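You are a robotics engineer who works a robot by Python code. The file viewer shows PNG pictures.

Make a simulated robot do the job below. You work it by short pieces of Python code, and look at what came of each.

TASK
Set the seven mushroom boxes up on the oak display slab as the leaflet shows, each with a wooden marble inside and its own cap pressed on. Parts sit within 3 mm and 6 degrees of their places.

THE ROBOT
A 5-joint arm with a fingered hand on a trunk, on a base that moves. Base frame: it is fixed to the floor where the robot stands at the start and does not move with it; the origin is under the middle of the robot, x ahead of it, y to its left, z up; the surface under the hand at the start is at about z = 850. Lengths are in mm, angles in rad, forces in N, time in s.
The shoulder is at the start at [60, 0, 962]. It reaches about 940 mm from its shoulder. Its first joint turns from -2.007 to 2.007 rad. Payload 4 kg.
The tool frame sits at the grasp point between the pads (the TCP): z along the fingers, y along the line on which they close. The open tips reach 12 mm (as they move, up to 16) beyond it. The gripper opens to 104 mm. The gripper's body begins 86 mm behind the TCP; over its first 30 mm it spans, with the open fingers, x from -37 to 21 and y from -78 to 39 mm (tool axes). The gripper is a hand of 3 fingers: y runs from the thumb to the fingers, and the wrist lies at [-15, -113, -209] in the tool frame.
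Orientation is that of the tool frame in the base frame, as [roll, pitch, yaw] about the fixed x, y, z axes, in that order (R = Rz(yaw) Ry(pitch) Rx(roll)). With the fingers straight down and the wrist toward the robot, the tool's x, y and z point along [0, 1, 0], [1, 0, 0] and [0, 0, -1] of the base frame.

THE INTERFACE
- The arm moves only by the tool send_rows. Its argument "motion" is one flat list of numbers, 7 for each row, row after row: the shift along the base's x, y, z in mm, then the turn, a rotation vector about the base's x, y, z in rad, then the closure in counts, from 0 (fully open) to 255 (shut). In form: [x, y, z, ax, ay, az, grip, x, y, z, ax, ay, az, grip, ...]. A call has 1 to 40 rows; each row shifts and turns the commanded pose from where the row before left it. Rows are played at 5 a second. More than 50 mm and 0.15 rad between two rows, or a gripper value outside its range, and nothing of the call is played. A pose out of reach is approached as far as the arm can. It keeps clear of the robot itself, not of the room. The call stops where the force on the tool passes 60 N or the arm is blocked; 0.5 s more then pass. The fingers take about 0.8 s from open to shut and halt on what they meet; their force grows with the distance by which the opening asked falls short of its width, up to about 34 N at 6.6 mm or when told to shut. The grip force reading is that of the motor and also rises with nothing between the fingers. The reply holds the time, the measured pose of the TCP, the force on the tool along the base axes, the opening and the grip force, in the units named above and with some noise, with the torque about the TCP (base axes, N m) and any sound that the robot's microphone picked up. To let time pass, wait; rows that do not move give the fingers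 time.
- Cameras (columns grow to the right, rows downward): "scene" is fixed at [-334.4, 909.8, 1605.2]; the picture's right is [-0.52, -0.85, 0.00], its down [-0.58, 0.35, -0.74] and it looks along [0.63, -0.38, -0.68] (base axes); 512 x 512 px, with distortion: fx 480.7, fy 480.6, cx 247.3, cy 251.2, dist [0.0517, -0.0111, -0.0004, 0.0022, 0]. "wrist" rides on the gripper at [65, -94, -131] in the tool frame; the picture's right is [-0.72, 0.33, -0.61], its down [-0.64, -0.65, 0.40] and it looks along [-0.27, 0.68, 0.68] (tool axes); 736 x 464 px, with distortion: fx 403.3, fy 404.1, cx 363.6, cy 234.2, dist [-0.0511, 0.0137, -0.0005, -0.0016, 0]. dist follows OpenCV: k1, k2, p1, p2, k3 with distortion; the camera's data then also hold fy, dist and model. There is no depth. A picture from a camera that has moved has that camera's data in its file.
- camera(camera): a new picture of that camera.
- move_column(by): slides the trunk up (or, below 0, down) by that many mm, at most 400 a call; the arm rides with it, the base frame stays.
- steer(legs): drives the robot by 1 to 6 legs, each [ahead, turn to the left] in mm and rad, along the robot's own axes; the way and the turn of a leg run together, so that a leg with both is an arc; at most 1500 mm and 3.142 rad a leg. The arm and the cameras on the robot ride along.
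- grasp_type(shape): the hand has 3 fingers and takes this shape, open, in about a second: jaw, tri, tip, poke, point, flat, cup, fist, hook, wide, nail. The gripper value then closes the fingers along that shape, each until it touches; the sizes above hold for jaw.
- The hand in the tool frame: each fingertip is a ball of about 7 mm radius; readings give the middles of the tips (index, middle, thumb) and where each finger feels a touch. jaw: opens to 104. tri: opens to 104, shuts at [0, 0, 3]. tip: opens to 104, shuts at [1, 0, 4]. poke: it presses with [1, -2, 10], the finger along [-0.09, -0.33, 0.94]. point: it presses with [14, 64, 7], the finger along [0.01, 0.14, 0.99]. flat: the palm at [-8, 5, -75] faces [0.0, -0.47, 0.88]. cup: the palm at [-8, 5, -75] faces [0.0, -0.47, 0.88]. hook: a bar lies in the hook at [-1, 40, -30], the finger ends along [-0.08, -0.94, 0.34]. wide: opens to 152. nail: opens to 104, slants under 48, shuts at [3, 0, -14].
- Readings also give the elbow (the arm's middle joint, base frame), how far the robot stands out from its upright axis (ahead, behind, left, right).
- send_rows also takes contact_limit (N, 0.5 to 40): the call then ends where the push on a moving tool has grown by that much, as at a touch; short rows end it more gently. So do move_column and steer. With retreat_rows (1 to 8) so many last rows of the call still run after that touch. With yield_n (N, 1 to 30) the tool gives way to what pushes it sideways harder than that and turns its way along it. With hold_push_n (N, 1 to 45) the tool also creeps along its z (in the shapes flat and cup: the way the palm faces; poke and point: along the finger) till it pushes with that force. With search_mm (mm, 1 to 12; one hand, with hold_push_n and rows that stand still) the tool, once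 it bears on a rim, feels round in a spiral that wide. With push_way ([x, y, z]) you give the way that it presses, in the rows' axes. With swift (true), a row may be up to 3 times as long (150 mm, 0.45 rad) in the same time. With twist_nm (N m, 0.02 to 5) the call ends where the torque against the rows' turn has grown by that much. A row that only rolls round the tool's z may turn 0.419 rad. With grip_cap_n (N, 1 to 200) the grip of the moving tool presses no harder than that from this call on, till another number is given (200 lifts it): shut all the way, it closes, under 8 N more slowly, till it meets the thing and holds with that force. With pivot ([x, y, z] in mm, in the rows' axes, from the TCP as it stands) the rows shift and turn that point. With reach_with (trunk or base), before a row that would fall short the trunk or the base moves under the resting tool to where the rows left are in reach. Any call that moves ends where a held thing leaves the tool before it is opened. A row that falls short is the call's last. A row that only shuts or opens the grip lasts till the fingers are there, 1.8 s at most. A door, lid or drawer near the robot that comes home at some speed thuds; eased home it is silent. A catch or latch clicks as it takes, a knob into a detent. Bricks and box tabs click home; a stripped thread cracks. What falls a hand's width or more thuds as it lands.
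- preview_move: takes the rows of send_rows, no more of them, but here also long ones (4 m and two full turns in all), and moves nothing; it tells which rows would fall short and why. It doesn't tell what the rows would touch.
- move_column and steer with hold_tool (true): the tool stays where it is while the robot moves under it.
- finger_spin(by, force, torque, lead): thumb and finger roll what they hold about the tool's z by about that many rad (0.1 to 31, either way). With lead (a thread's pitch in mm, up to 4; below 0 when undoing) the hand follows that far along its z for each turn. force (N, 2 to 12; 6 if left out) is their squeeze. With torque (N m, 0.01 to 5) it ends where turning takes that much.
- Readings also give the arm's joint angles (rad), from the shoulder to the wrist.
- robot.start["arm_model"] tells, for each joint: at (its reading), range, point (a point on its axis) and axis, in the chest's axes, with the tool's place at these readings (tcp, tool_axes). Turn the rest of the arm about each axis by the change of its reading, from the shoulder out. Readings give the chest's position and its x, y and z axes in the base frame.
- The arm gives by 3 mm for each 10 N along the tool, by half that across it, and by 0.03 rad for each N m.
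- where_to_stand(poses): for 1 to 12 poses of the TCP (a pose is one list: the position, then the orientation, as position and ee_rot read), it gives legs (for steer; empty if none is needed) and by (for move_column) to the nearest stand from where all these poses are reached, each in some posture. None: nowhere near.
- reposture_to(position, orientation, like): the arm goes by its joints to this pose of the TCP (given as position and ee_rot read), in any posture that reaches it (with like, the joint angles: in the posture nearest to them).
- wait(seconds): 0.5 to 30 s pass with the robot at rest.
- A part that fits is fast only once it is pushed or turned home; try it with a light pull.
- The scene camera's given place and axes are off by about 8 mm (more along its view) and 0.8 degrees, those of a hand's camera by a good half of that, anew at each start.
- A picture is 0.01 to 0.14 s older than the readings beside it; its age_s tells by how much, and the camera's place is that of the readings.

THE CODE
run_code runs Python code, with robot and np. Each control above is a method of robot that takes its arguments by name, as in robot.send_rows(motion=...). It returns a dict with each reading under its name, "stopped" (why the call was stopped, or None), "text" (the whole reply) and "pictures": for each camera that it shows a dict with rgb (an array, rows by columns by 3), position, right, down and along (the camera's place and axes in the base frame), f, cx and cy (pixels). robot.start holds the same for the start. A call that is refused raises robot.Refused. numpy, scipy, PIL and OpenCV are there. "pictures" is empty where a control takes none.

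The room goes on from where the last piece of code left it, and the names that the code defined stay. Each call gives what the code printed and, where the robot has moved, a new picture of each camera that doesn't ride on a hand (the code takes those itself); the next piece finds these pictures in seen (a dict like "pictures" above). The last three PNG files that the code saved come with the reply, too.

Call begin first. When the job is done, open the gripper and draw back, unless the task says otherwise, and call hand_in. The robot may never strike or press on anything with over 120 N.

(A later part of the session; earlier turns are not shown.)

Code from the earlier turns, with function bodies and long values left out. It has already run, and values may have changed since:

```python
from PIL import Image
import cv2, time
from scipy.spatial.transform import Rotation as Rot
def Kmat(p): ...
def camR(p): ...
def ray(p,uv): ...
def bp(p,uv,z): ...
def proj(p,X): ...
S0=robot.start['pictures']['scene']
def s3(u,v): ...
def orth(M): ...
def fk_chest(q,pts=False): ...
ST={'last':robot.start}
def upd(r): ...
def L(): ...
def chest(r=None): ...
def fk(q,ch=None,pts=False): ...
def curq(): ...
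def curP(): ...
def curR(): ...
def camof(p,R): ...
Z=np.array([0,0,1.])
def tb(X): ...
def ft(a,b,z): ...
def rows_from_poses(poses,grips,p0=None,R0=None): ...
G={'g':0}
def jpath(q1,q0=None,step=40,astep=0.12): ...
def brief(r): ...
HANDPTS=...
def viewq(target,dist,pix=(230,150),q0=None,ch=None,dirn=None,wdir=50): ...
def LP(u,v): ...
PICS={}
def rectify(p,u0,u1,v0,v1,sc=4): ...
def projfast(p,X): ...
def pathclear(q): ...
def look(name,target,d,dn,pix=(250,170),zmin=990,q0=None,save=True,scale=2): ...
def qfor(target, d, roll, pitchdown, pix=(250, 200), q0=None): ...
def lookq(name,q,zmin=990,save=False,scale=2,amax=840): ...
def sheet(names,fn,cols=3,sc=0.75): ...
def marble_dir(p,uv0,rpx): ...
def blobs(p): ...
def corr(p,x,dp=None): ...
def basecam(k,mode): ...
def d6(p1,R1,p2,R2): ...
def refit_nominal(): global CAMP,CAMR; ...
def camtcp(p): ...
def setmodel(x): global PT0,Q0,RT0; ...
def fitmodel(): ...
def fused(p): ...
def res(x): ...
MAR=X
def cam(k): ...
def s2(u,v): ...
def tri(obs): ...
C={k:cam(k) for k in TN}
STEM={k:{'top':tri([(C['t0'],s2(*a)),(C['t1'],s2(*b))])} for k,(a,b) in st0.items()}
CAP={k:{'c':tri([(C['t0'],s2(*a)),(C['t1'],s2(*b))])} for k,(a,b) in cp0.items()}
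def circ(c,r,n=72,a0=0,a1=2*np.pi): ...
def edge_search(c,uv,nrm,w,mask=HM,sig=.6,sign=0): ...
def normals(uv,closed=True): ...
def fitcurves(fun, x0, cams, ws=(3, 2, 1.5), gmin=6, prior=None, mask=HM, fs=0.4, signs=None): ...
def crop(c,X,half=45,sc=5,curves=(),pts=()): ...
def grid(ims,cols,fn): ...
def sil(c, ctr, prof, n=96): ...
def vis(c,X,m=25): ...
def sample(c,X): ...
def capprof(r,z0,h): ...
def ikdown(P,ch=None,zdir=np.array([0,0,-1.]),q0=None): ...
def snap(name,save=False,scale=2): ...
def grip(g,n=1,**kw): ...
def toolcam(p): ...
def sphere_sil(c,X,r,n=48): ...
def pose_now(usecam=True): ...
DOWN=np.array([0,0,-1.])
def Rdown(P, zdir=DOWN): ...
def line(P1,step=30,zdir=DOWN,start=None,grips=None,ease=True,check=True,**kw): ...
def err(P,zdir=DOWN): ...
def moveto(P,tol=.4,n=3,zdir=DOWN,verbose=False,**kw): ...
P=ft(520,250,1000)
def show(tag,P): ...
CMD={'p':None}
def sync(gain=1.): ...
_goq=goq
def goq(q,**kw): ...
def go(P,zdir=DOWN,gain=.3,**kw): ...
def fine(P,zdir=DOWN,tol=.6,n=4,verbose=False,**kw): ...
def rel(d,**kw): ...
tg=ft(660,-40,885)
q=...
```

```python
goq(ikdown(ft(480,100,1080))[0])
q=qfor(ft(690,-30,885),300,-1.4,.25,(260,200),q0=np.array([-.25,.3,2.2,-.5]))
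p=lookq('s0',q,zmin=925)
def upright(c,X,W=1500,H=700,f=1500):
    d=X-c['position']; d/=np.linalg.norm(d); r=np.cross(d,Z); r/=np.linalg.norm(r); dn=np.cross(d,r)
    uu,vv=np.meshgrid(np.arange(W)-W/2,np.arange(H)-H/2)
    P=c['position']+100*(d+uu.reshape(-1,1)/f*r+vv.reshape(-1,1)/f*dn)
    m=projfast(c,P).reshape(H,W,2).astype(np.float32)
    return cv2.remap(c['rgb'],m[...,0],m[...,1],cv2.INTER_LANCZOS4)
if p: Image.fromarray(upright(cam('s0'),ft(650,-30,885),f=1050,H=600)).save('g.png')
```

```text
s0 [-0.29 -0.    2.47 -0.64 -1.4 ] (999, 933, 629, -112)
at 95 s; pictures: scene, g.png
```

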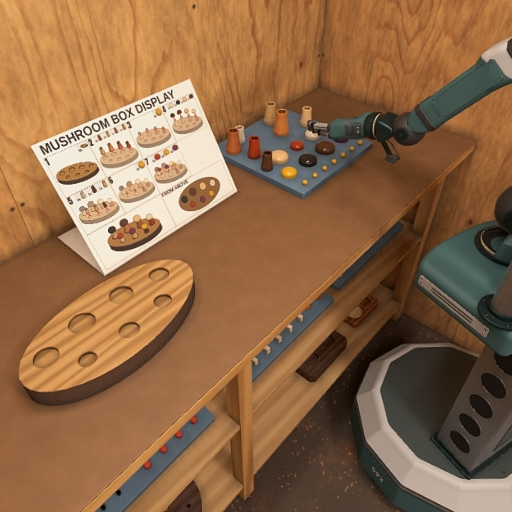

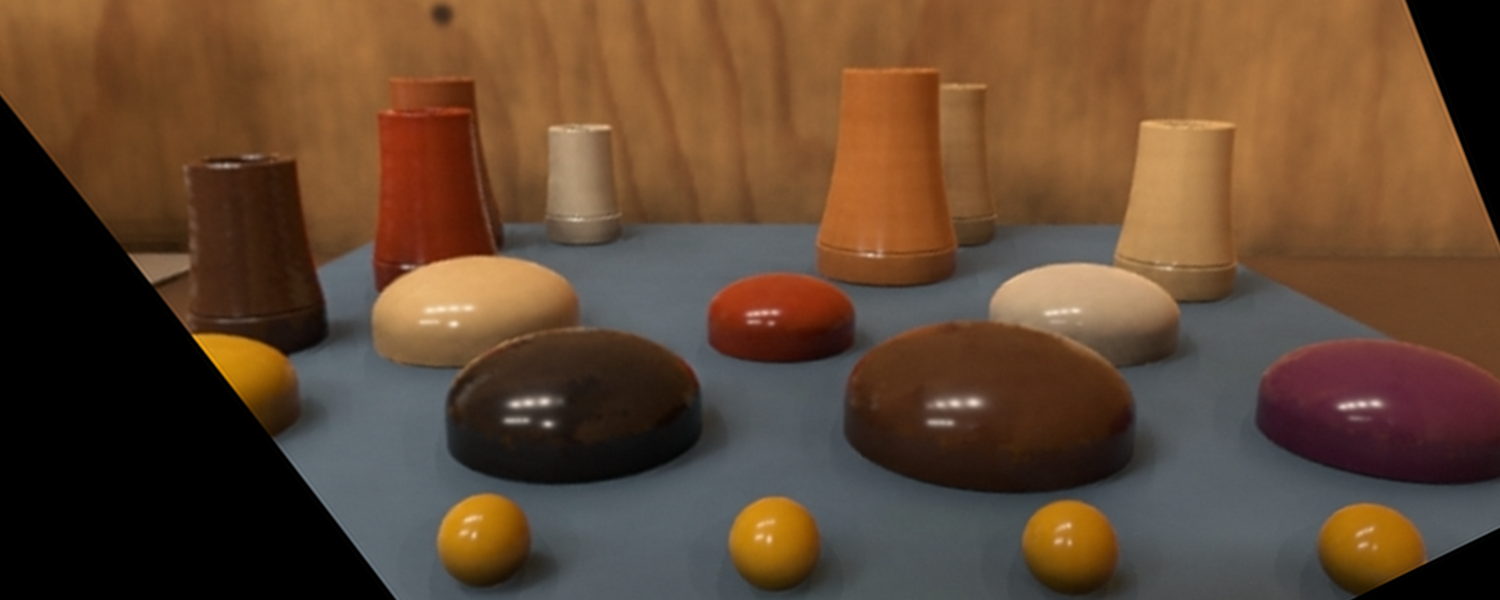

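```python
C['s0']=cam('s0')
def capprof(r,zb,hs,h):
    return [(r,zb)]+[(r*np.cos(a),zb+hs+h*np.sin(a)) for a in np.linspace(0,np.pi/2*.98,12)]
r0={'red':20.4,'yellow':21.9,'purple':23.4,'cream':24.9,'black':26.4,'tan':27.9,'brown':29.3}
ims=[]
for k,v in CAP.items():
    cams=[c for c in C.values() if vis(c,v['c'],25)]
    f=lambda x,c:[sil(c,x[:2],capprof(x[2],x[3],x[4],x[5]))]
    x,e,n=fitcurves(f,np.r_[v['c'][:2],r0[k],869,7,r0[k]*.5],cams,ws=(2.5,2,1.5,1.2),prior=lambda x:[(x[3]-869)*3,(x[4]-7)*.2])
    print(k,x,round(e,2),n,len(cams),'H',x[4]+x[5]); v.update(c=np.r_[x[:2],869],r=x[2],hs=x[4],h=x[5])
    cams.sort(key=lambda c:-(v['c']-c['position'])[2]/np.linalg.norm(v['c']-c['position']))
    for c in (cams[0],): ims.append(crop(c,v['c']+[0,0,10],half=66,sc=3,curves=f(x,c)))
def stemr(v,h):  # radius at height h over the foot's bottom
    H=v['H']; t=np.clip((H-h)/(H-10),0,1); return v['ro']+(v['rb']-v['ro'])*t**2
for k,v in STEM.items():
    v['H']=v['top'][2]-869
    c=C['s0']; cv=[projfast(c,circ([*v['top'][:2],869+h],stemr(v,h),24)) for h in (0,10,v['H']*.4,v['H']*.7,v['H'])]
    ims.append(crop(c,v['top']-[0,0,28],half=66,sc=3,curves=cv))
grid(ims,4,'g.png')
```

```text
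yellow [549.82 258.24  21.12 867.41   8.66   9.56] 0.13 273 3 H 18.219206929531232
black [571.72 178.15  25.76 869.03   6.84  13.13] 0.13 1040 11 H 19.969796666554217
tan [628.28 237.86  27.25 868.42   7.8   14.47] 0.18 763 9 H 22.27141825944215
brown [597.45  98.19  28.78 869.12   6.15  16.21] 0.16 1020 11 H 22.36133510748371
red [651.29 158.51  19.64 868.76   6.86  11.25] 0.12 1034 11 H 18.111072791259705
purple [620.75  21.77  22.96 869.12   5.65  14.39] 0.12 1034 11 H 20.04931527859029
cream [677.58  81.79  24.18 868.93   7.36  13.22] 0.13 958 11 H 20.576374682714814
at 95 s; pictures: g.png
```

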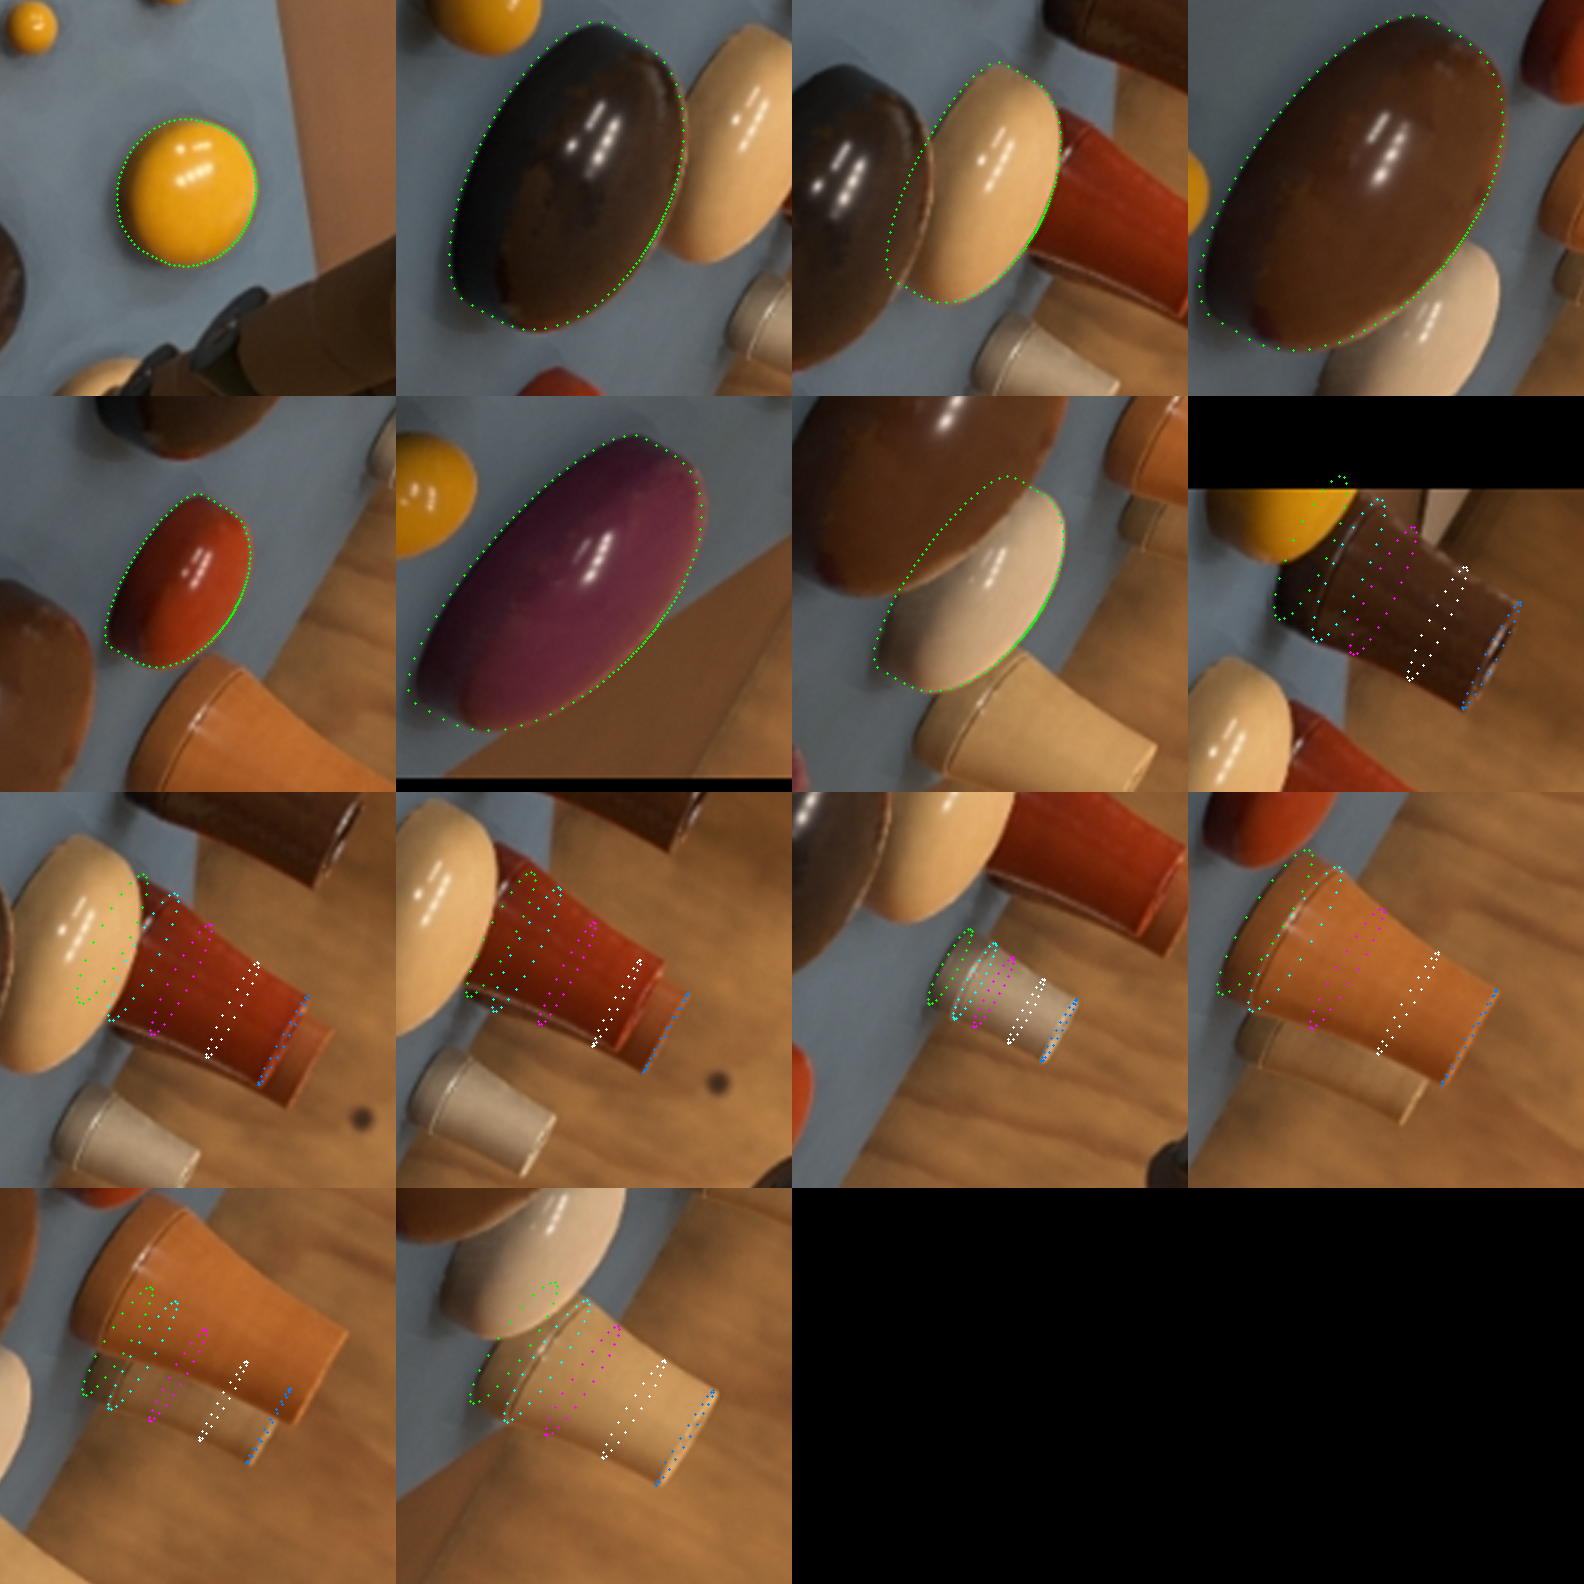

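```python
q=ikdown(ft(500,0,1080))[0]; print(pathclear(q)); goq(q)
r=upd(robot.move_column(by=90)); print(r['text']); CMD['p']=None
def gcount(op): return float(np.clip((104-op)/104*255*0.985,0,255))
def tcp_for(axis_xy,z,off=(-2.2,0.9),zdir=DOWN):
    # TCP such that the tool-frame point (off,0) lies at axis_xy,z
    P=np.r_[axis_xy[:2],z].astype(float); T=P.copy()
    for i in range(3): T=P-Rdown(T,zdir)[0]@np.r_[off,0]
    return T
grip(gcount(52),2); print(L()['opening'])
v=STEM['orange']; T=tcp_for(v['top'],v['top'][2]+30)
go(ft(620,-60,1020)); go(T+[0,0,30]); fine(T,verbose=True); brief(L()); print(curq())
p=snap('a'); c=cam('a')
def stemcurves(c,v,ctr=None):
    t=v['top'] if ctr is None else ctr
    return [projfast(c,circ(t,v['ri'])),projfast(c,circ(t,v['ro'])),projfast(c,circ(t-[0,0,v['H']],v['rb']))]
Image.fromarray(crop(c,T-[0,0,25],half=160,sc=3,curves=stemcurves(c,v))).save('g.png')
```

```text
(999, 933, 634, -112)
t: 100.1
position: [477.9, 145.4, 1168.2]
ee_rot: [-3.135, 0.004, 1.873]
wrist_force: [0.0, 0.7, 0.1]
wrist_torque: [0.0, 0.01, 0.01]
opening: 99.1
grip_force: 0.1
shape: jaw
fingertips: [[6.3, 57.8, 2.5], [-11.4, 58.4, 3.9], [1.0, -60.5, 1.9]]
joint angles: [-0.3, -0.185, 0.0, 1.899, 0.0, 0.789, -0.003]
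elbow: [34.4, -5.7, 1394.2]
trunk travel left (down, up): [-565.0, 425.0]
robot x, y, heading: [0.3, -0.4, 0.001]
stands out: [557.0, 286.0, 326.0, 326.0]
chest position: [-0.6, 0.8, 1052.1]
chest axes: [[1.0, 0.0, -0.0001], [0.0, 1.0, -0.0002], [0.0001, 0.0002, 1.0]]
51.4
  err [-0.29 -0.22  0.32] [-1.14  1.43]
t 107.7 P [746.1, 151.1, 967.4] rot [-3.14, -0.001, 1.764] F [0.1, 0.4, -0.1] open 51.9 gf 0.0 stop None
[-0.2   0.71  1.28  0.51  0.  ]
at 108 s; pictures: scene, g.png
```

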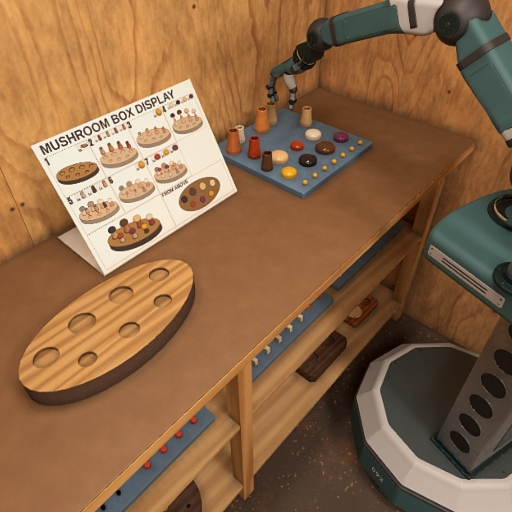

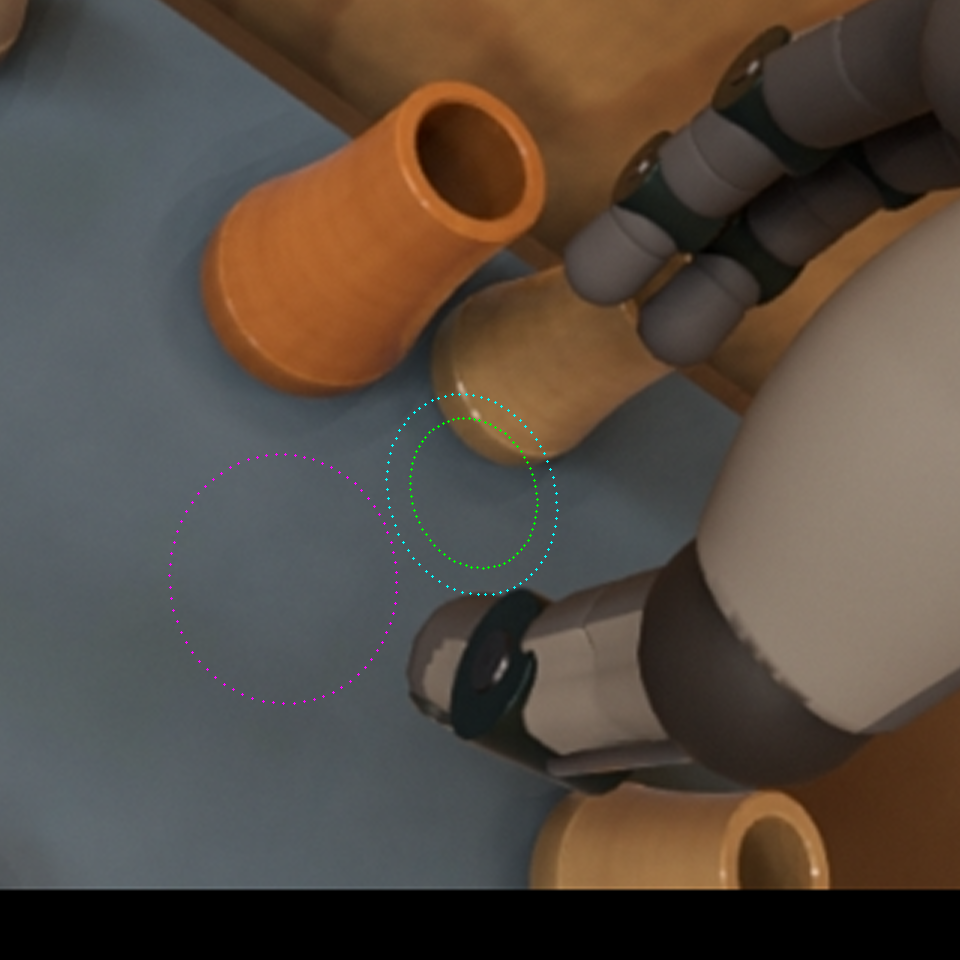

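```python
go(ft(700,-60,1040)); grip(0)
lookq('u0',qfor(ft(760,-20,890),340,-2.6,1.35,(240,200)),zmin=985,amax=850)
lookq('u1',qfor(ft(760,-20,890),340,-1.5,1.15,(230,210)),zmin=985,amax=850)
lookq('u2',qfor(ft(760,-20,890),340,0.5,1.1,(240,150)),zmin=985,amax=850)
ims=[]
for k in ('u0','u1','u2'):
    if k not in PICS: continue
    c=cam(k); im=cv2.resize(c['rgb'],None,fx=1.5,fy=1.5,interpolation=cv2.INTER_CUBIC)
    cvs=[projfast(c,circ(v['top'],v['ri'],24)) for v in STEM.values()]+[sil(c,v['c'][:2],capprof(v['r'],869,v['hs'],v['h']),32) for v in CAP.values()]+[sphere_sil(c,m,7,16) for m in MAR]
    for q_ in np.concatenate(cvs): cv2.circle(im,tuple(((q_+.5)*1.5-.5).round().astype(int).tolist()),1,(0,255,0),-1)
    ims.append(im)
grid(ims,1,'g.png')
sc_=robot.camera(camera='scene')['pictures']['scene']
d=np.abs(sc_['rgb'].astype(int)-S0['rgb']).sum(2).clip(0,255).astype(np.uint8)
Image.fromarray(d).resize((1024,1024)).save('d.png')
```

```text
u0 [-0.41  0.81  0.76  1.36 -2.6 ] (999, 1012, 800, -95)
u1 [-0.34  0.74  0.87  1.11 -1.5 ] (999, 1018, 798, -80)
u2 [-0.16  0.29  1.78  0.6   0.5 ] (999, 986, 783, -134)
at 124 s; pictures: scene, d.png
```

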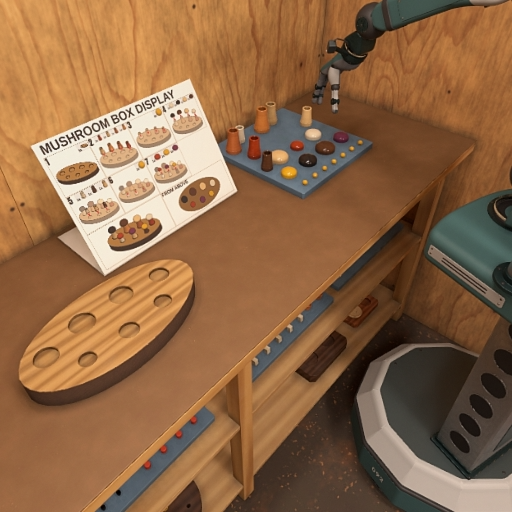

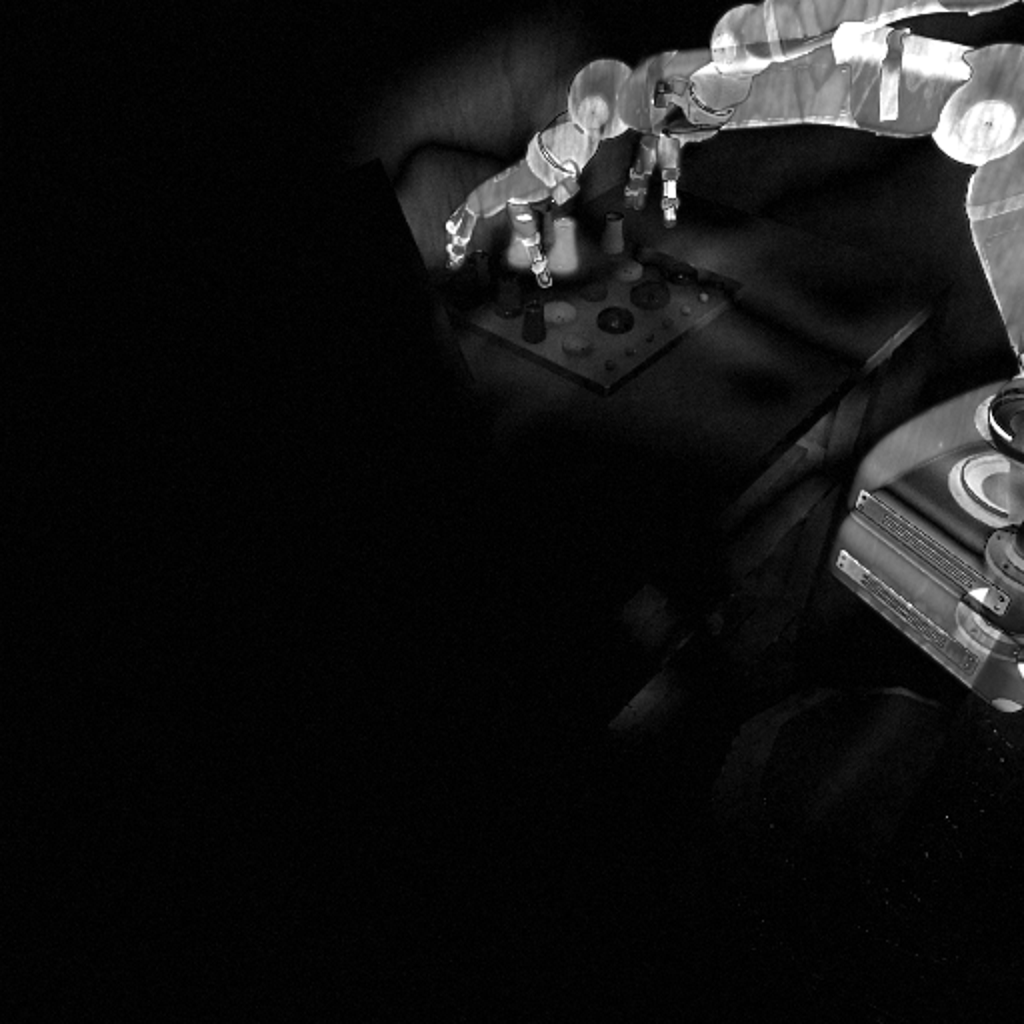

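View /workdir/runs/start0/g.png

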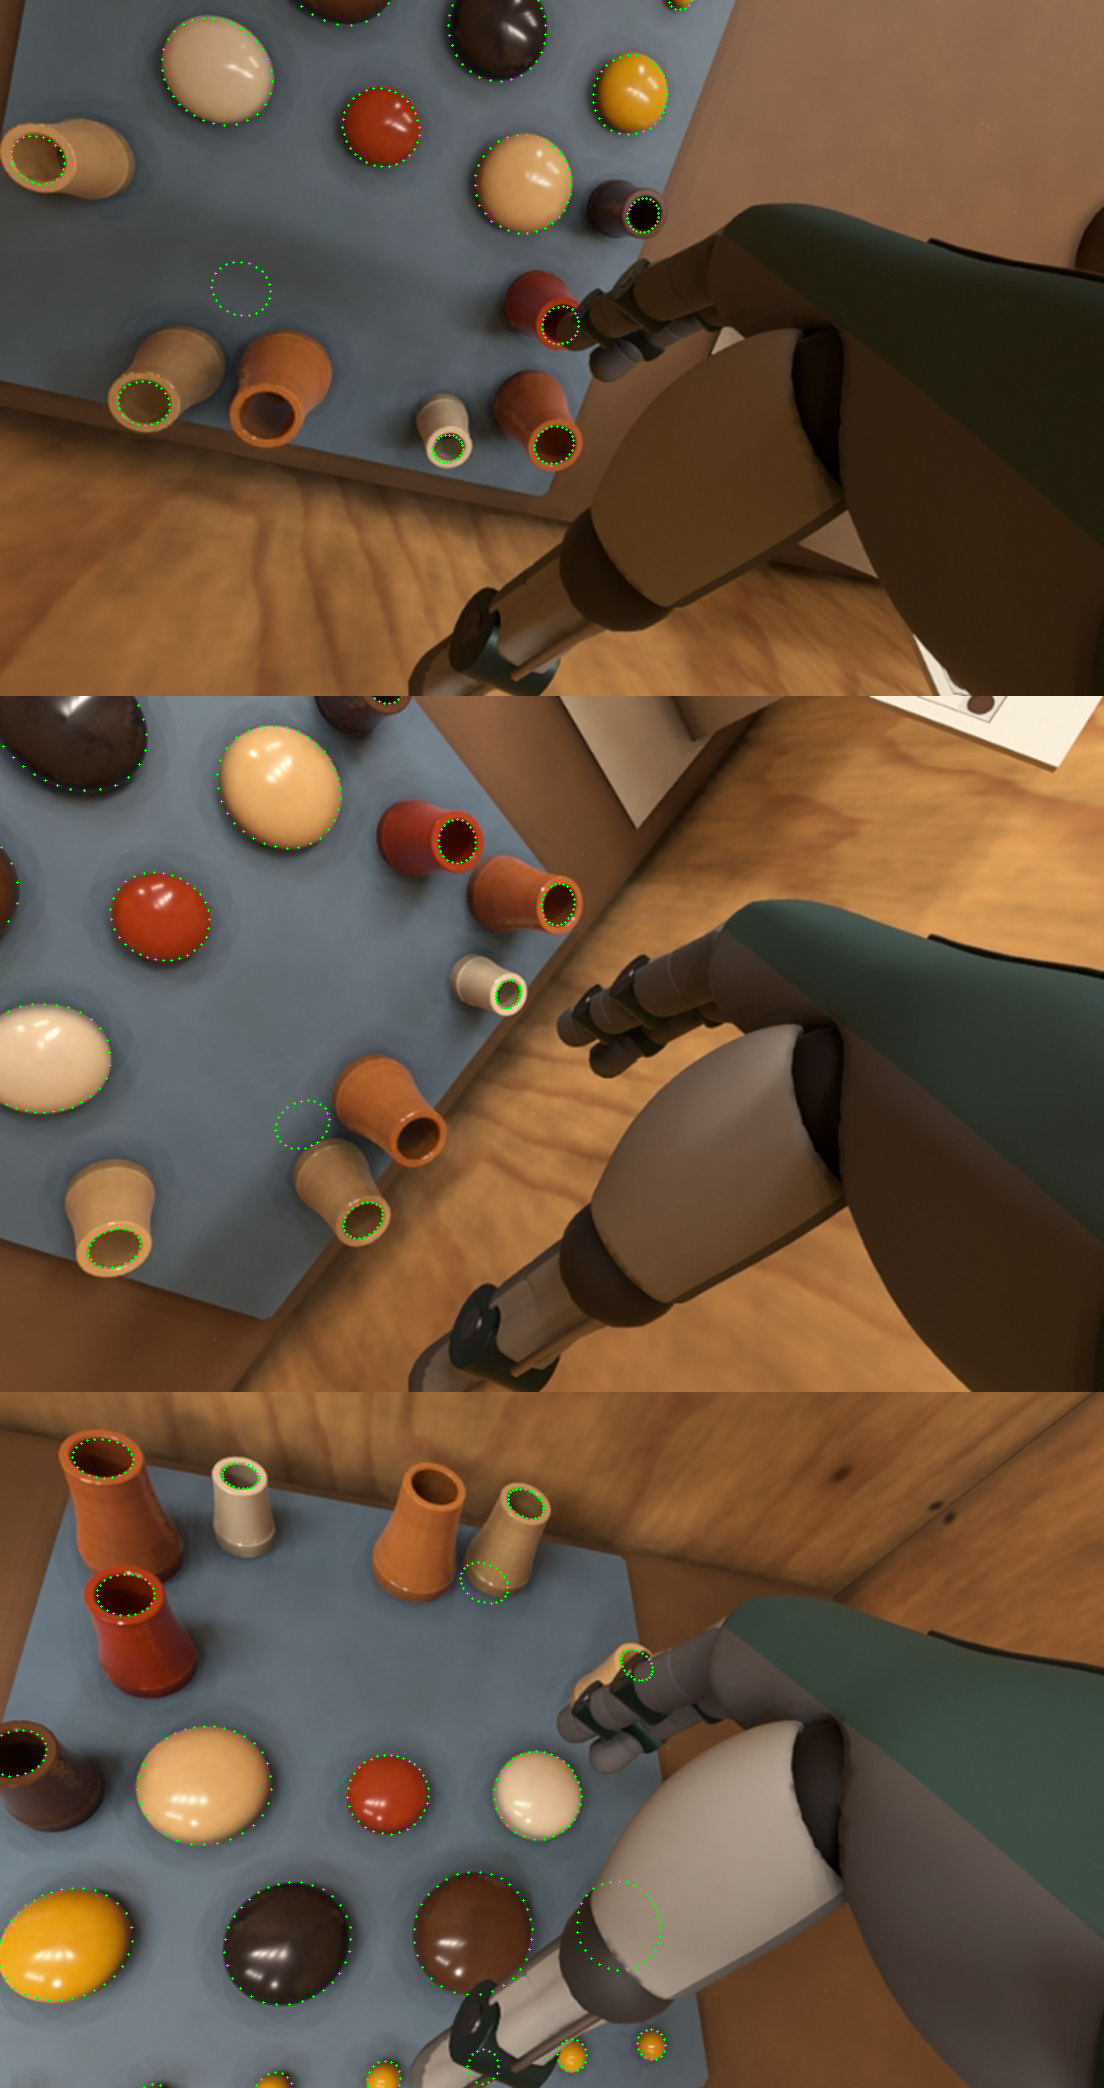

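```python
KNOWN=set(robot.start.keys())|{'pictures','mean force','taken'}
LOG=[]
def upd(r):
    if 'position' in r:
        ST['last']=r; LOG.append({k:v for k,v in r.items() if k!='pictures'})
        ex={k:v for k,v in r.items() if k not in KNOWN}
        if ex: print('   [t=%.1f]'%r['t'],ex)
    return r
for k in ('u0','u1','u2'): C[k]=cam(k)
s15=lambda u,v:((u+.5)/1.5-.5,(v+.5)/1.5-.5)
X=tri([(C['u0'],s15(267,412)),(C['u1'],s15(418,1138-696)),(C['u2'],s15(434,1487-1392))]); print(X,tb(X))
STEM['orange']['top']=X
for k,v in STEM.items():
    cams=[C[n] for n in (C if k!='orange' else ('u0','u1','u2')) if vis(C[n],v['top'],12) and n!='s0']
    f=lambda x,c:[projfast(c,circ(x[:3],x[3])),projfast(c,circ(x[:3],x[3]+4.1))]
    x,e,n=fitcurves(f,np.r_[v['top'],v['ri']],cams,ws=(2,1.5,1.2))
    print(k,x,tb(x[:3]),round(e,2),n,len(cams)); v.update(top=x[:3],ri=x[3],ro=x[3]+4.1,H=x[2]-869)
def handmask(p):
    # fixed palm part plus capsules along the fingers, from the reported tips
    m=np.zeros((464,736),np.uint8); c=toolcam(p); t=p['tips']
    cv2.fillPoly(m,[np.array([(736,180),(615,155),(580,143),(520,130),(490,135),(470,152),(470,200),(500,230),(440,255),(400,300),(385,345),(372,380),(400,425),(450,420),(560,345),(640,464),(736,464)])],1)
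    def caps(a,b,r0,r1):
        for s in np.linspace(0,1,12): cv2.fillConvexPoly(m,sphere_sil(c,a+(b-a)*s,r0+(r1-r0)*s).round().astype(np.int32),1)
    for i,bx in ((0,11),(1,-14)):
        pip=np.array([bx,42+.36*(t[i][1]-10),-35]); caps(t[i],pip,7.6,11); caps(pip,np.array([bx,30,-78]),11,13)
    ip=t[2]+[3,-9*(1+t[2][1]/70),-22]; caps(t[2],ip,9,12.5); caps(ip,np.array([8,-36+.2*(t[2][1]+20),-55]),12,14)
    return m
def camm(k):
    c=cam(k); c['mask']=handmask(PICS[k]); return c
ims=[]
for k in ('h0','h100','h150','h220'):
    m=handmask(PICS[k]); im=PICS[k]['rgb'].copy(); im[cv2.morphologyEx(m,cv2.MORPH_GRADIENT,np.ones((2,2)))>0]=(0,255,0); ims.append(im)
grid(ims,2,'g.png')
```

```text
[791.89 188.87 940.53] [812.59 -49.52 940.53]
dark [605.74 291.57 917.44   9.07] [664.35 102.87 917.44] 0.22 812 7
red [679.85 287.78 924.79  10.31] [734.16  77.69 924.79] 0.22 956 7
rust [734.52 322.99 934.03  11.44] [796.69  95.48 934.03] 0.28 642 5
cream [772.6  281.2  913.33   8.51] [820.98  44.43 913.33] 0.22 972 8
orange [793.77 189.32 938.79  12.13] [814.52 -49.64 938.79] 0.23 385 3
tanA [820.49 141.25 929.55  10.93] [ 826.12 -103.41  929.55] 0.23 940 7
tanB [749.69  55.58 921.54   9.76] [ 733.46 -164.78  921.54] 0.19 1025 8
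at 124 s; pictures: g.png
```

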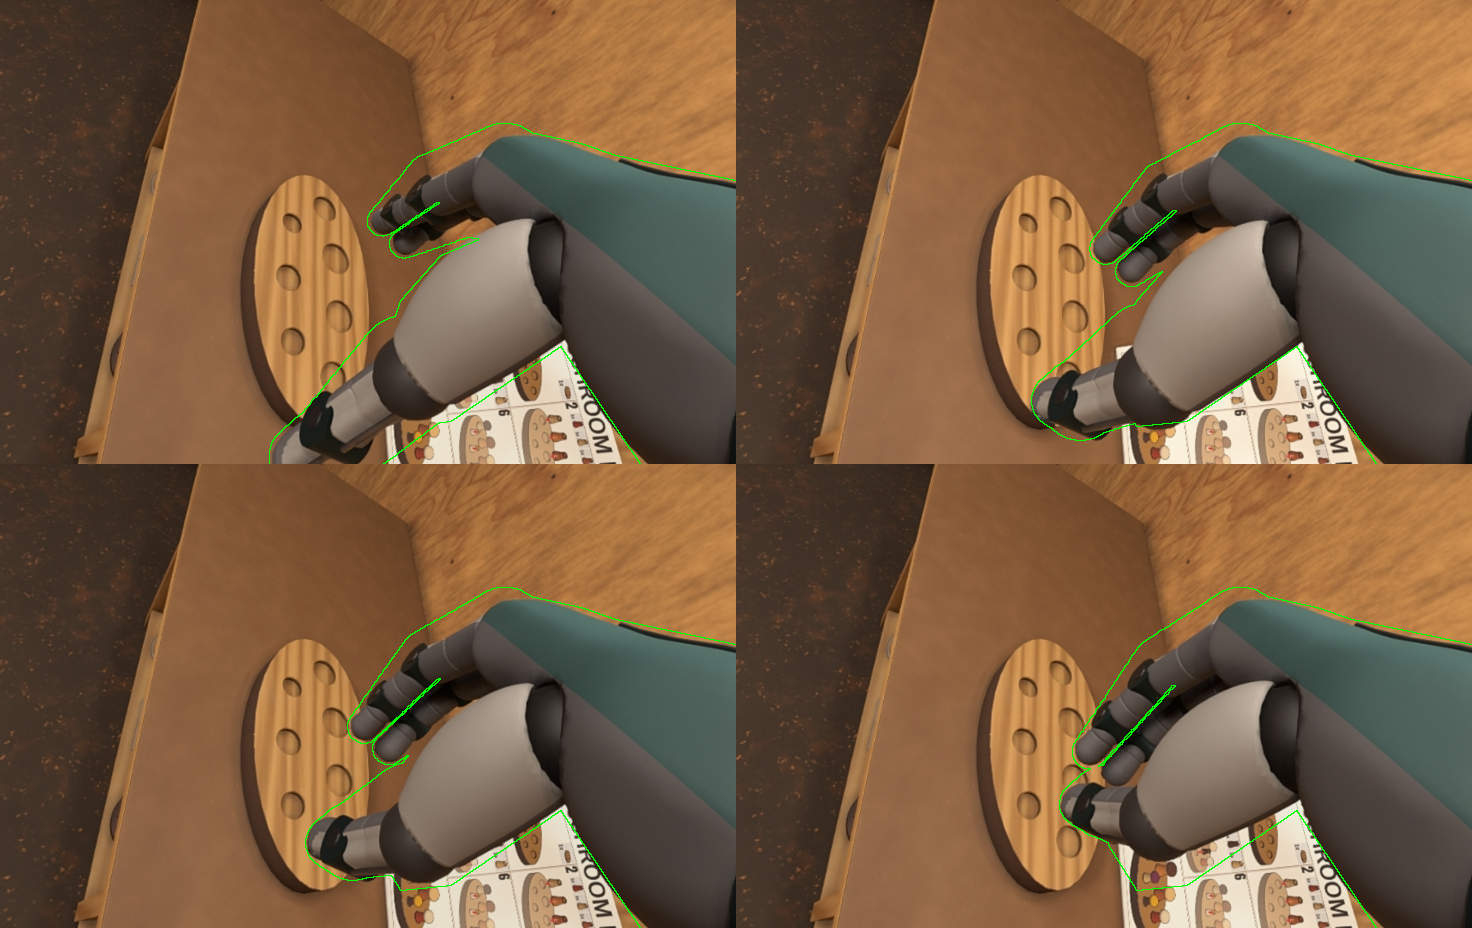

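```python
def handmask(p):
    m=np.zeros((464,736),np.uint8); c=toolcam(p); t=p['tips']
    cv2.fillPoly(m,[np.array([(736,180),(615,155),(580,143),(520,130),(490,135),(470,152),(470,200),(500,225),(455,245),(415,290),(398,330),(378,360),(378,385),(400,425),(450,420),(560,345),(640,464),(736,464)])],1)
    def caps(a,b,r0,r1):
        for s in np.linspace(0,1,12): cv2.fillConvexPoly(m,sphere_sil(c,a+(b-a)*s,r0+(r1-r0)*s).round().astype(np.int32),1)
    for i,bx in ((0,9),(1,-14)):
        pip=np.array([bx,40+.36*(t[i][1]-10),-35]); caps(t[i],pip,7.4,10); caps(pip,np.array([bx,28,-78]),10,11)
    ip=t[2]+[3,-14*(1+t[2][1]/90),-20]; caps(t[2],ip,8.8,11); caps(ip,np.array([8,-43+.25*(t[2][1]+20),-52]),10,10)
    return m
def locate_stem(k,name='a',show=True,ws=(5,3,2,1.5),v=None):
    v=v or STEM[k]; snap(name); c=camm(name); z=v['top'][2]
    f=lambda x,c:[projfast(c,circ([x[0],x[1],z],v['ri'])),projfast(c,circ([x[0],x[1],z],v['ro']))]
    x,e,n=fitcurves(f,v['top'][:2],[c],ws=ws)
    d=x-v['top'][:2]; print('locate',k,'shift',d,'e',round(e,2),'n',n)
    im=crop(c,v['top'],half=100,sc=3,curves=f(x,c))
    return np.r_[x,z],(n>50 and e<.6 and np.linalg.norm(d)<4),im
def close_on(width,cap=12,start=None):
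    g0=G['g']; g1=gcount(width-1)
    n=max(2,int(abs(g1-g0)/7)); gs=list(np.linspace(g0,g1,n+1)[1:])+[gcount(width-4),gcount(width-8)]
    m=sum([[0,0,0,0,0,0,float(g)] for g in gs],[])+[0,0,0,0,0,0,255]*2
    G['g']=255
    r=upd(robot.send_rows(motion=m,grip_cap_n=cap)); print('closed: open',r['opening'],'gf',r['grip_force'],'F',r['wrist_force'],'tips',r['fingertips'],r['stopped']); return r
goq(ikdown(ft(680,-120,1030))[0])
k='tanB'; v=STEM[k]
grip(gcount(2*v['ro']+16),2)
fine(tcp_for(v['top'],v['top'][2]+24))
X,ok,im=locate_stem(k); ims=[im]
if ok:
    T=tcp_for(X,X[2]-10); r=go(T,contact_limit=4); fine(T,verbose=True); brief(L())
    snap('b'); ims.append(crop(camm('b'),X,half=100,sc=3,curves=stemcurves(cam('b'),v,X)))
    r=close_on(2*v['ro']); print(r['text'])
    snap('b'); ims.append(crop(camm('b'),X,half=100,sc=3,curves=stemcurves(cam('b'),v,X)))
grid(ims,3,'g.png')
```

```text
[t=125.8] {"joints allow a turn about the tool's z of": [0.0, 0.0]}
   [t=127.6] {"joints allow a turn about the tool's z of": [0.0, 0.0]}
   [t=129.2] {"joints allow a turn about the tool's z of": [0.0, 0.0]}
   [t=130.1] {"joints allow a turn about the tool's z of": [0.0, 0.0]}
locate tanB shift [-0.82 -0.05] e 0.19 n 125
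   [t=132.4] {"joints allow a turn about the tool's z of": [0.0, 0.0]}
   [t=132.8] {"joints allow a turn about the tool's z of": [0.0, 0.0]}
  err [-1.18 -0.96  0.24] [ 1.6  -1.97]
   [t=134.0] {"joints allow a turn about the tool's z of": [0.0, 0.0]}
  err [1.04 0.49 0.12] [2.02 0.05]
   [t=134.7] {"joints allow a turn about the tool's z of": [0.0, 0.0]}
  err [1.06 0.43 0.09] [ 2.   -0.36]
   [t=135.8] {"joints allow a turn about the tool's z of": [0.0, 0.0]}
  err [-0.61  0.03  0.07] [-3.32  2.87]
   [t=136.6] {"joints allow a turn about the tool's z of": [0.0, 0.0]}
  err [-0.61  0.03  0.04] [-3.33  2.87]
t 137.1 P [746.9, 57.2, 912.1] rot [-3.138, -0.003, 1.628] F [0.2, -1.6, -0.1] open 44.6 gf 0.0 stop None
   [t=139.7] {'touch': [[3.2, 14.3, 3.4], [-8.3, 16.1, 3.3], [0.0, -10.9, 2.7]], "joints allow a turn about the tool's z of": [0.0, 0.0]}
closed: open 25.4 gf 11.9 F [0.5, -0.5, -0.1] tips [[5.7, 18.7, 4.0], [-12.2, 20.0, 2.7], [0.1, -16.9, 2.3]] None
t: 139.7
position: [746.9, 57.4, 912.5]
ee_rot: [-3.138, -0.003, 1.63]
wrist_force: [0.5, -0.5, -0.1]
mean force: [-0.02, -0.01, 0.23]
wrist_torque: [0.0, -0.03, 0.0]
opening: 25.4
grip_force: 11.9
shape: jaw
fingertips: [[5.7, 18.7, 4.0], [-12.2, 20.0, 2.7], [0.1, -16.9, 2.3]]
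touch: [[3.2, 14.3, 3.4], [-8.3, 16.1, 3.3], [0.0, -10.9, 2.7]]
joint angles: [-0.061, 0.74, 0.0, 1.391, 0.0, 0.368, 0.005]
elbow: [314.8, 15.6, 1278.7]
joints allow a turn about the tool's z of: [0.0, 0.0]
trunk travel left (down, up): [-565.0, 425.0]
robot x, y, heading: [0.3, -0.4, 0.001]
stands out: [807.0, 286.0, 326.0, 326.0]
chest position: [-0.6, 0.7, 1052.1]
chest axes: [[1.0, 0.0, 0.0], [0.0, 1.0, -0.0001], [0.0, 0.0001, 1.0]]
at 140 s; pictures: scene, g.png
```

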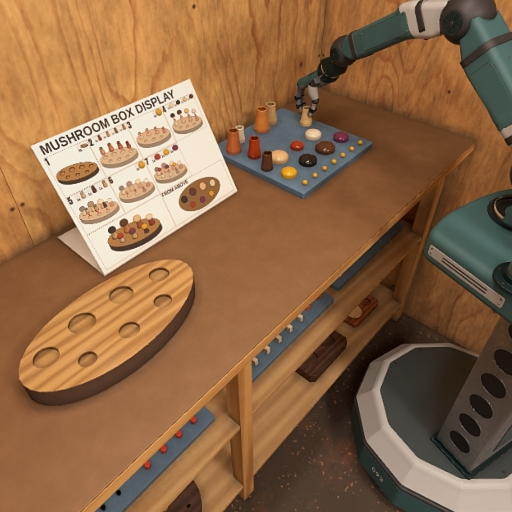

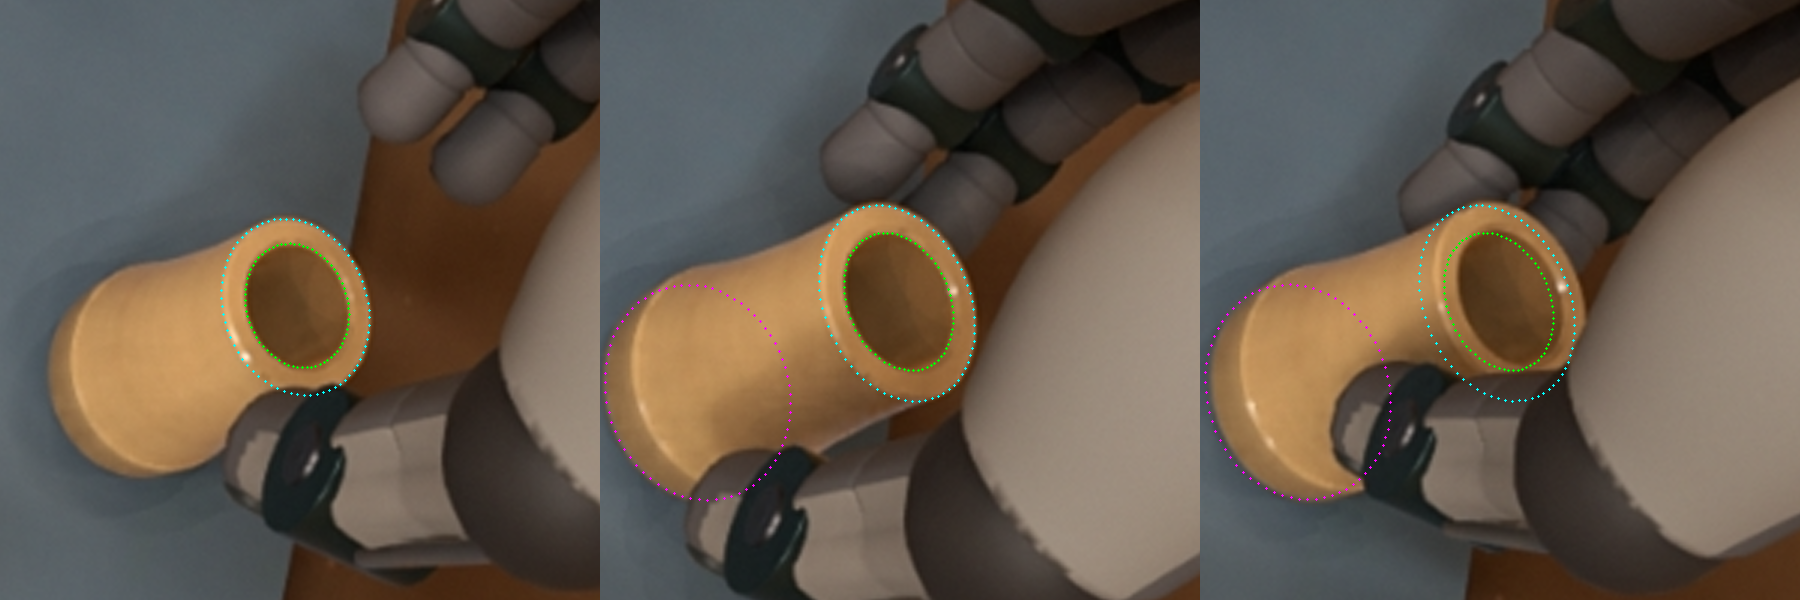

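```python
KNOWN|={"joints allow a turn about the tool's z of",'touch'}
def axframe(tx,ty):
    return Rot.from_rotvec([tx/1000,ty/1000,0]).as_matrix()
def stemcurves_tool(c,v,x):
    # x: top centre (3) in tool frame, tilt (mrad about tool x,y); the stem runs along +z of the tool from its top
    Rr=axframe(x[3],x[4]); top=x[:3]
    def ring(d,r,n=72): return top+(circ([0,0,d],r,n))@Rr.T
    out=[projfast(c,ring(0,v['ri'])),projfast(c,ring(0,v['ro']))]
    cl=Rr.T@(c['position']-top); dc=np.linalg.norm(cl[:2]); phi=np.arctan2(cl[1],cl[0])
    a=np.linspace(0,2*np.pi,72,endpoint=False)
    near=np.cos(a-phi)>v['rb']/dc+.05
    out.append((projfast(c,ring(v['H']-v.get('ch',.7),v['rb'])),near))
    # flanks
    hs=np.linspace(11,v['H']-3,30); rs=stemr(v,hs); dr=(stemr(v,hs-.1)-stemr(v,hs+.1))/.2; d=v['H']-hs
    ca=np.clip((rs+dr*(cl[2]-d))/dc,-1,1); al=np.arccos(ca)
    s1=np.c_[rs*np.cos(phi+al),rs*np.sin(phi+al),d]; s2_=np.c_[rs*np.cos(phi-al),rs*np.sin(phi-al),d]
    val=np.ones(60,bool); val[[0,29,30,59]]=False
    out.append((projfast(c,top+np.r_[s1,s2_[::-1]]@Rr.T),val))
    return out
def inhand_stem(k,x0,name='b',zsig=.7,take=True):
    v=STEM[k]
    if take: snap(name)
    p=PICS[name]; c=toolcam(p); c['mask']=handmask(p); x0=np.array(x0,float)
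    f=lambda x,c:stemcurves_tool(c,v,x)
    pr=lambda x:[(x[2]-x0[2])/zsig*.4]
    x,e,n=fitcurves(f,x0,[c],ws=(6,4,2.5,1.5),prior=pr,gmin=4)
    Rr=axframe(x[3],x[4]); foot=x[:3]+Rr[:,2]*v['H']
    print('in hand',k,'top',x[:3],'tilt deg',np.degrees(x[3:]/1000),'foot',foot,'e',round(e,2),n)
    return x,foot,Rr[:,2],crop(c,x[:3]+[0,0,22],half=100,sc=3,curves=f(x,c))
ims=[]
x,foot,ax,im=inhand_stem('tanB',[-2.2,.9,-9.3,0,0],take=False); ims.append(im)
r=rel([0,0,10],step=5); brief(r)
x,foot,ax,im=inhand_stem('tanB',x); ims.append(im)
r=rel([-10,0,85],step=20); brief(r); print(r.get('touch'))
x,foot,ax,im=inhand_stem('tanB',x); ims.append(im)
grid(ims,3,'g.png')
```

```text
in hand tanB top [ -3.15   2.53 -10.76] tilt deg [1.57 0.67] foot [-2.54  1.09 41.75] e 0.11 92
t 140.6 P [747.9, 57.4, 920.3] rot [-3.138, -0.003, 1.63] F [0.2, -0.6, -0.4] open 25.3 gf 12.3 stop None
in hand tanB top [ -2.98   2.46 -10.9 ] tilt deg [2.05 0.19] foot [-2.81  0.59 41.6 ] e 0.11 88
t 142.3 P [737.9, 58.2, 1006.8] rot [-3.138, -0.003, 1.63] F [0.4, 0.3, -0.7] open 24.1 gf 11.6 stop None
[[3.2, 15.0, 3.4], [-8.1, 15.5, 3.1], [1.6, -11.7, 3.4]]
in hand tanB top [ -2.66   2.21 -10.52] tilt deg [1.54 0.48] foot [-2.23  0.8  41.99] e 0.15 92
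at 142 s; pictures: scene, g.png
```

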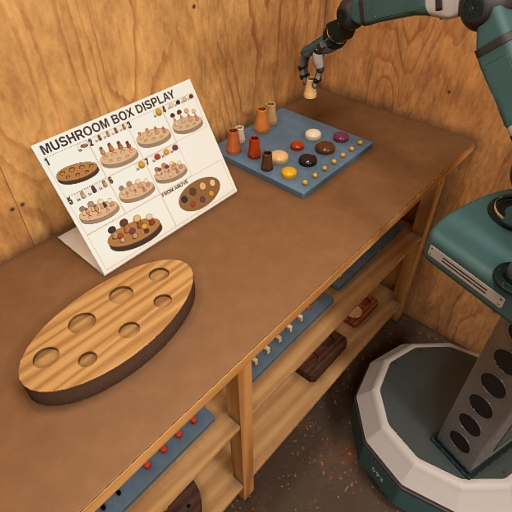

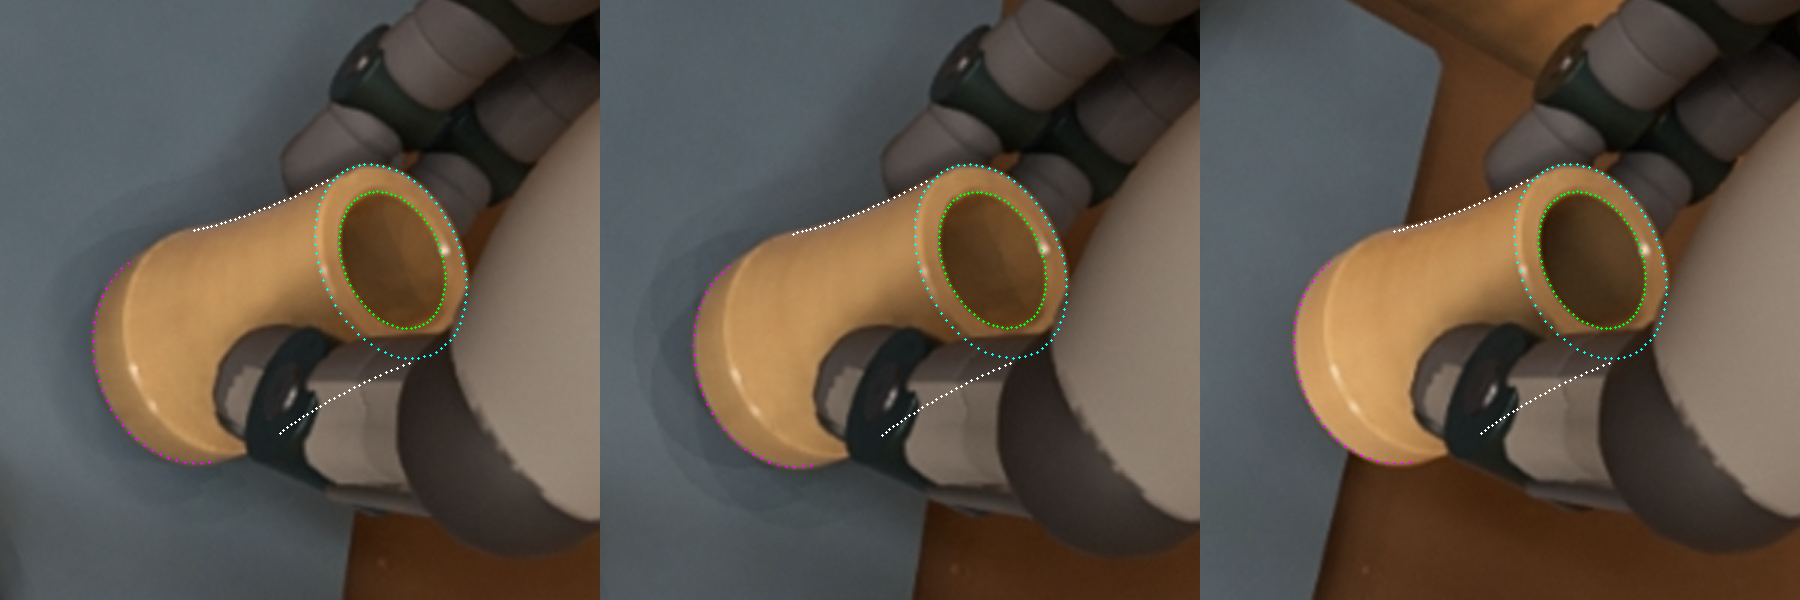

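```python
def pose_for(target,pt,ax):
    # TCP and tool z so that tool point pt is at target and tool direction ax points straight down
    target=np.array(target,float); T=target+[0,0,pt[2]]; zd=DOWN.copy()
    for i in range(4):
        R=Rdown(T,zd)[0]; zd=zd+(DOWN-R@ax); zd/=np.linalg.norm(zd); R=Rdown(T,zd)[0]; T=target-R@pt
    return T,zd
def release(width,extra=14):
    gs=np.linspace(gcount(width-5),gcount(width+extra),6)
    G['g']=float(gs[-1]); r=upd(robot.send_rows(motion=sum([[0,0,0,0,0,0,float(g)] for g in gs],[])+[0,0,0,0,0,0,G['g']])); return r
def mforce(t=.5):
    r=upd(robot.wait(seconds=t)); return np.array(r['mean force'])
def stage(k,a,b,x):
    v=STEM[k]; ims=[]
    x,foot,ax,im=inhand_stem(k,x)
    T,zd=pose_for(ft(a,b,850),foot,ax)
    go(np.r_[T[:2],1010],zd); r=go(T+[0,0,12],zd)
    if r['stopped']: return
    x,foot,ax,im=inhand_stem(k,x); ims.append(im); T,zd=pose_for(ft(a,b,850),foot,ax)
    go(T+[0,0,6],zd); f0=mforce()
    r=go(T-[0,0,6],zd,step=1.5,ease=False,contact_limit=2.5); f1=mforce(); p,R=pose_now()
    print('foot at',p+R@foot,'F',f1-f0)
    release(2*v['ro']); go(CMD['p']+[0,0,36],zd,step=12)
    v['top']=np.r_[(p+R@foot)[:2],850+v['H']]
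    X,ok,im=locate_stem(k); ims.append(im)
    if ok: v['top']=X
    go(np.r_[CMD['p'][:2],1010]); return ims
ims=stage('tanB',480,215,x); grid(ims,3,'g.png')
```

```text
in hand tanB top [ -2.71   2.27 -10.45] tilt deg [1.55 0.51] foot [-2.24  0.84 42.07] e 0.15 92
in hand tanB top [ -2.86   1.97 -10.76] tilt deg [ 1.2  -1.29] foot [-4.04  0.86 41.75] e 0.16 94
   [t=151.2] {'stopped in row 5': "the force on the tool changed by as much as was asked; the commanded pose now lies on the row's line, as far along as the tool got"}
STOP stopped in row 5: the force on the tool changed by as much as was asked; the commanded pose now lies on the row's line, as far along as the tool got
foot at [396.06 345.79 850.69] F [ 0.43 -0.11  1.63]
locate tanB shift [ 1.27 -0.11] e 0.15 n 121
at 157 s; pictures: scene, g.png
```

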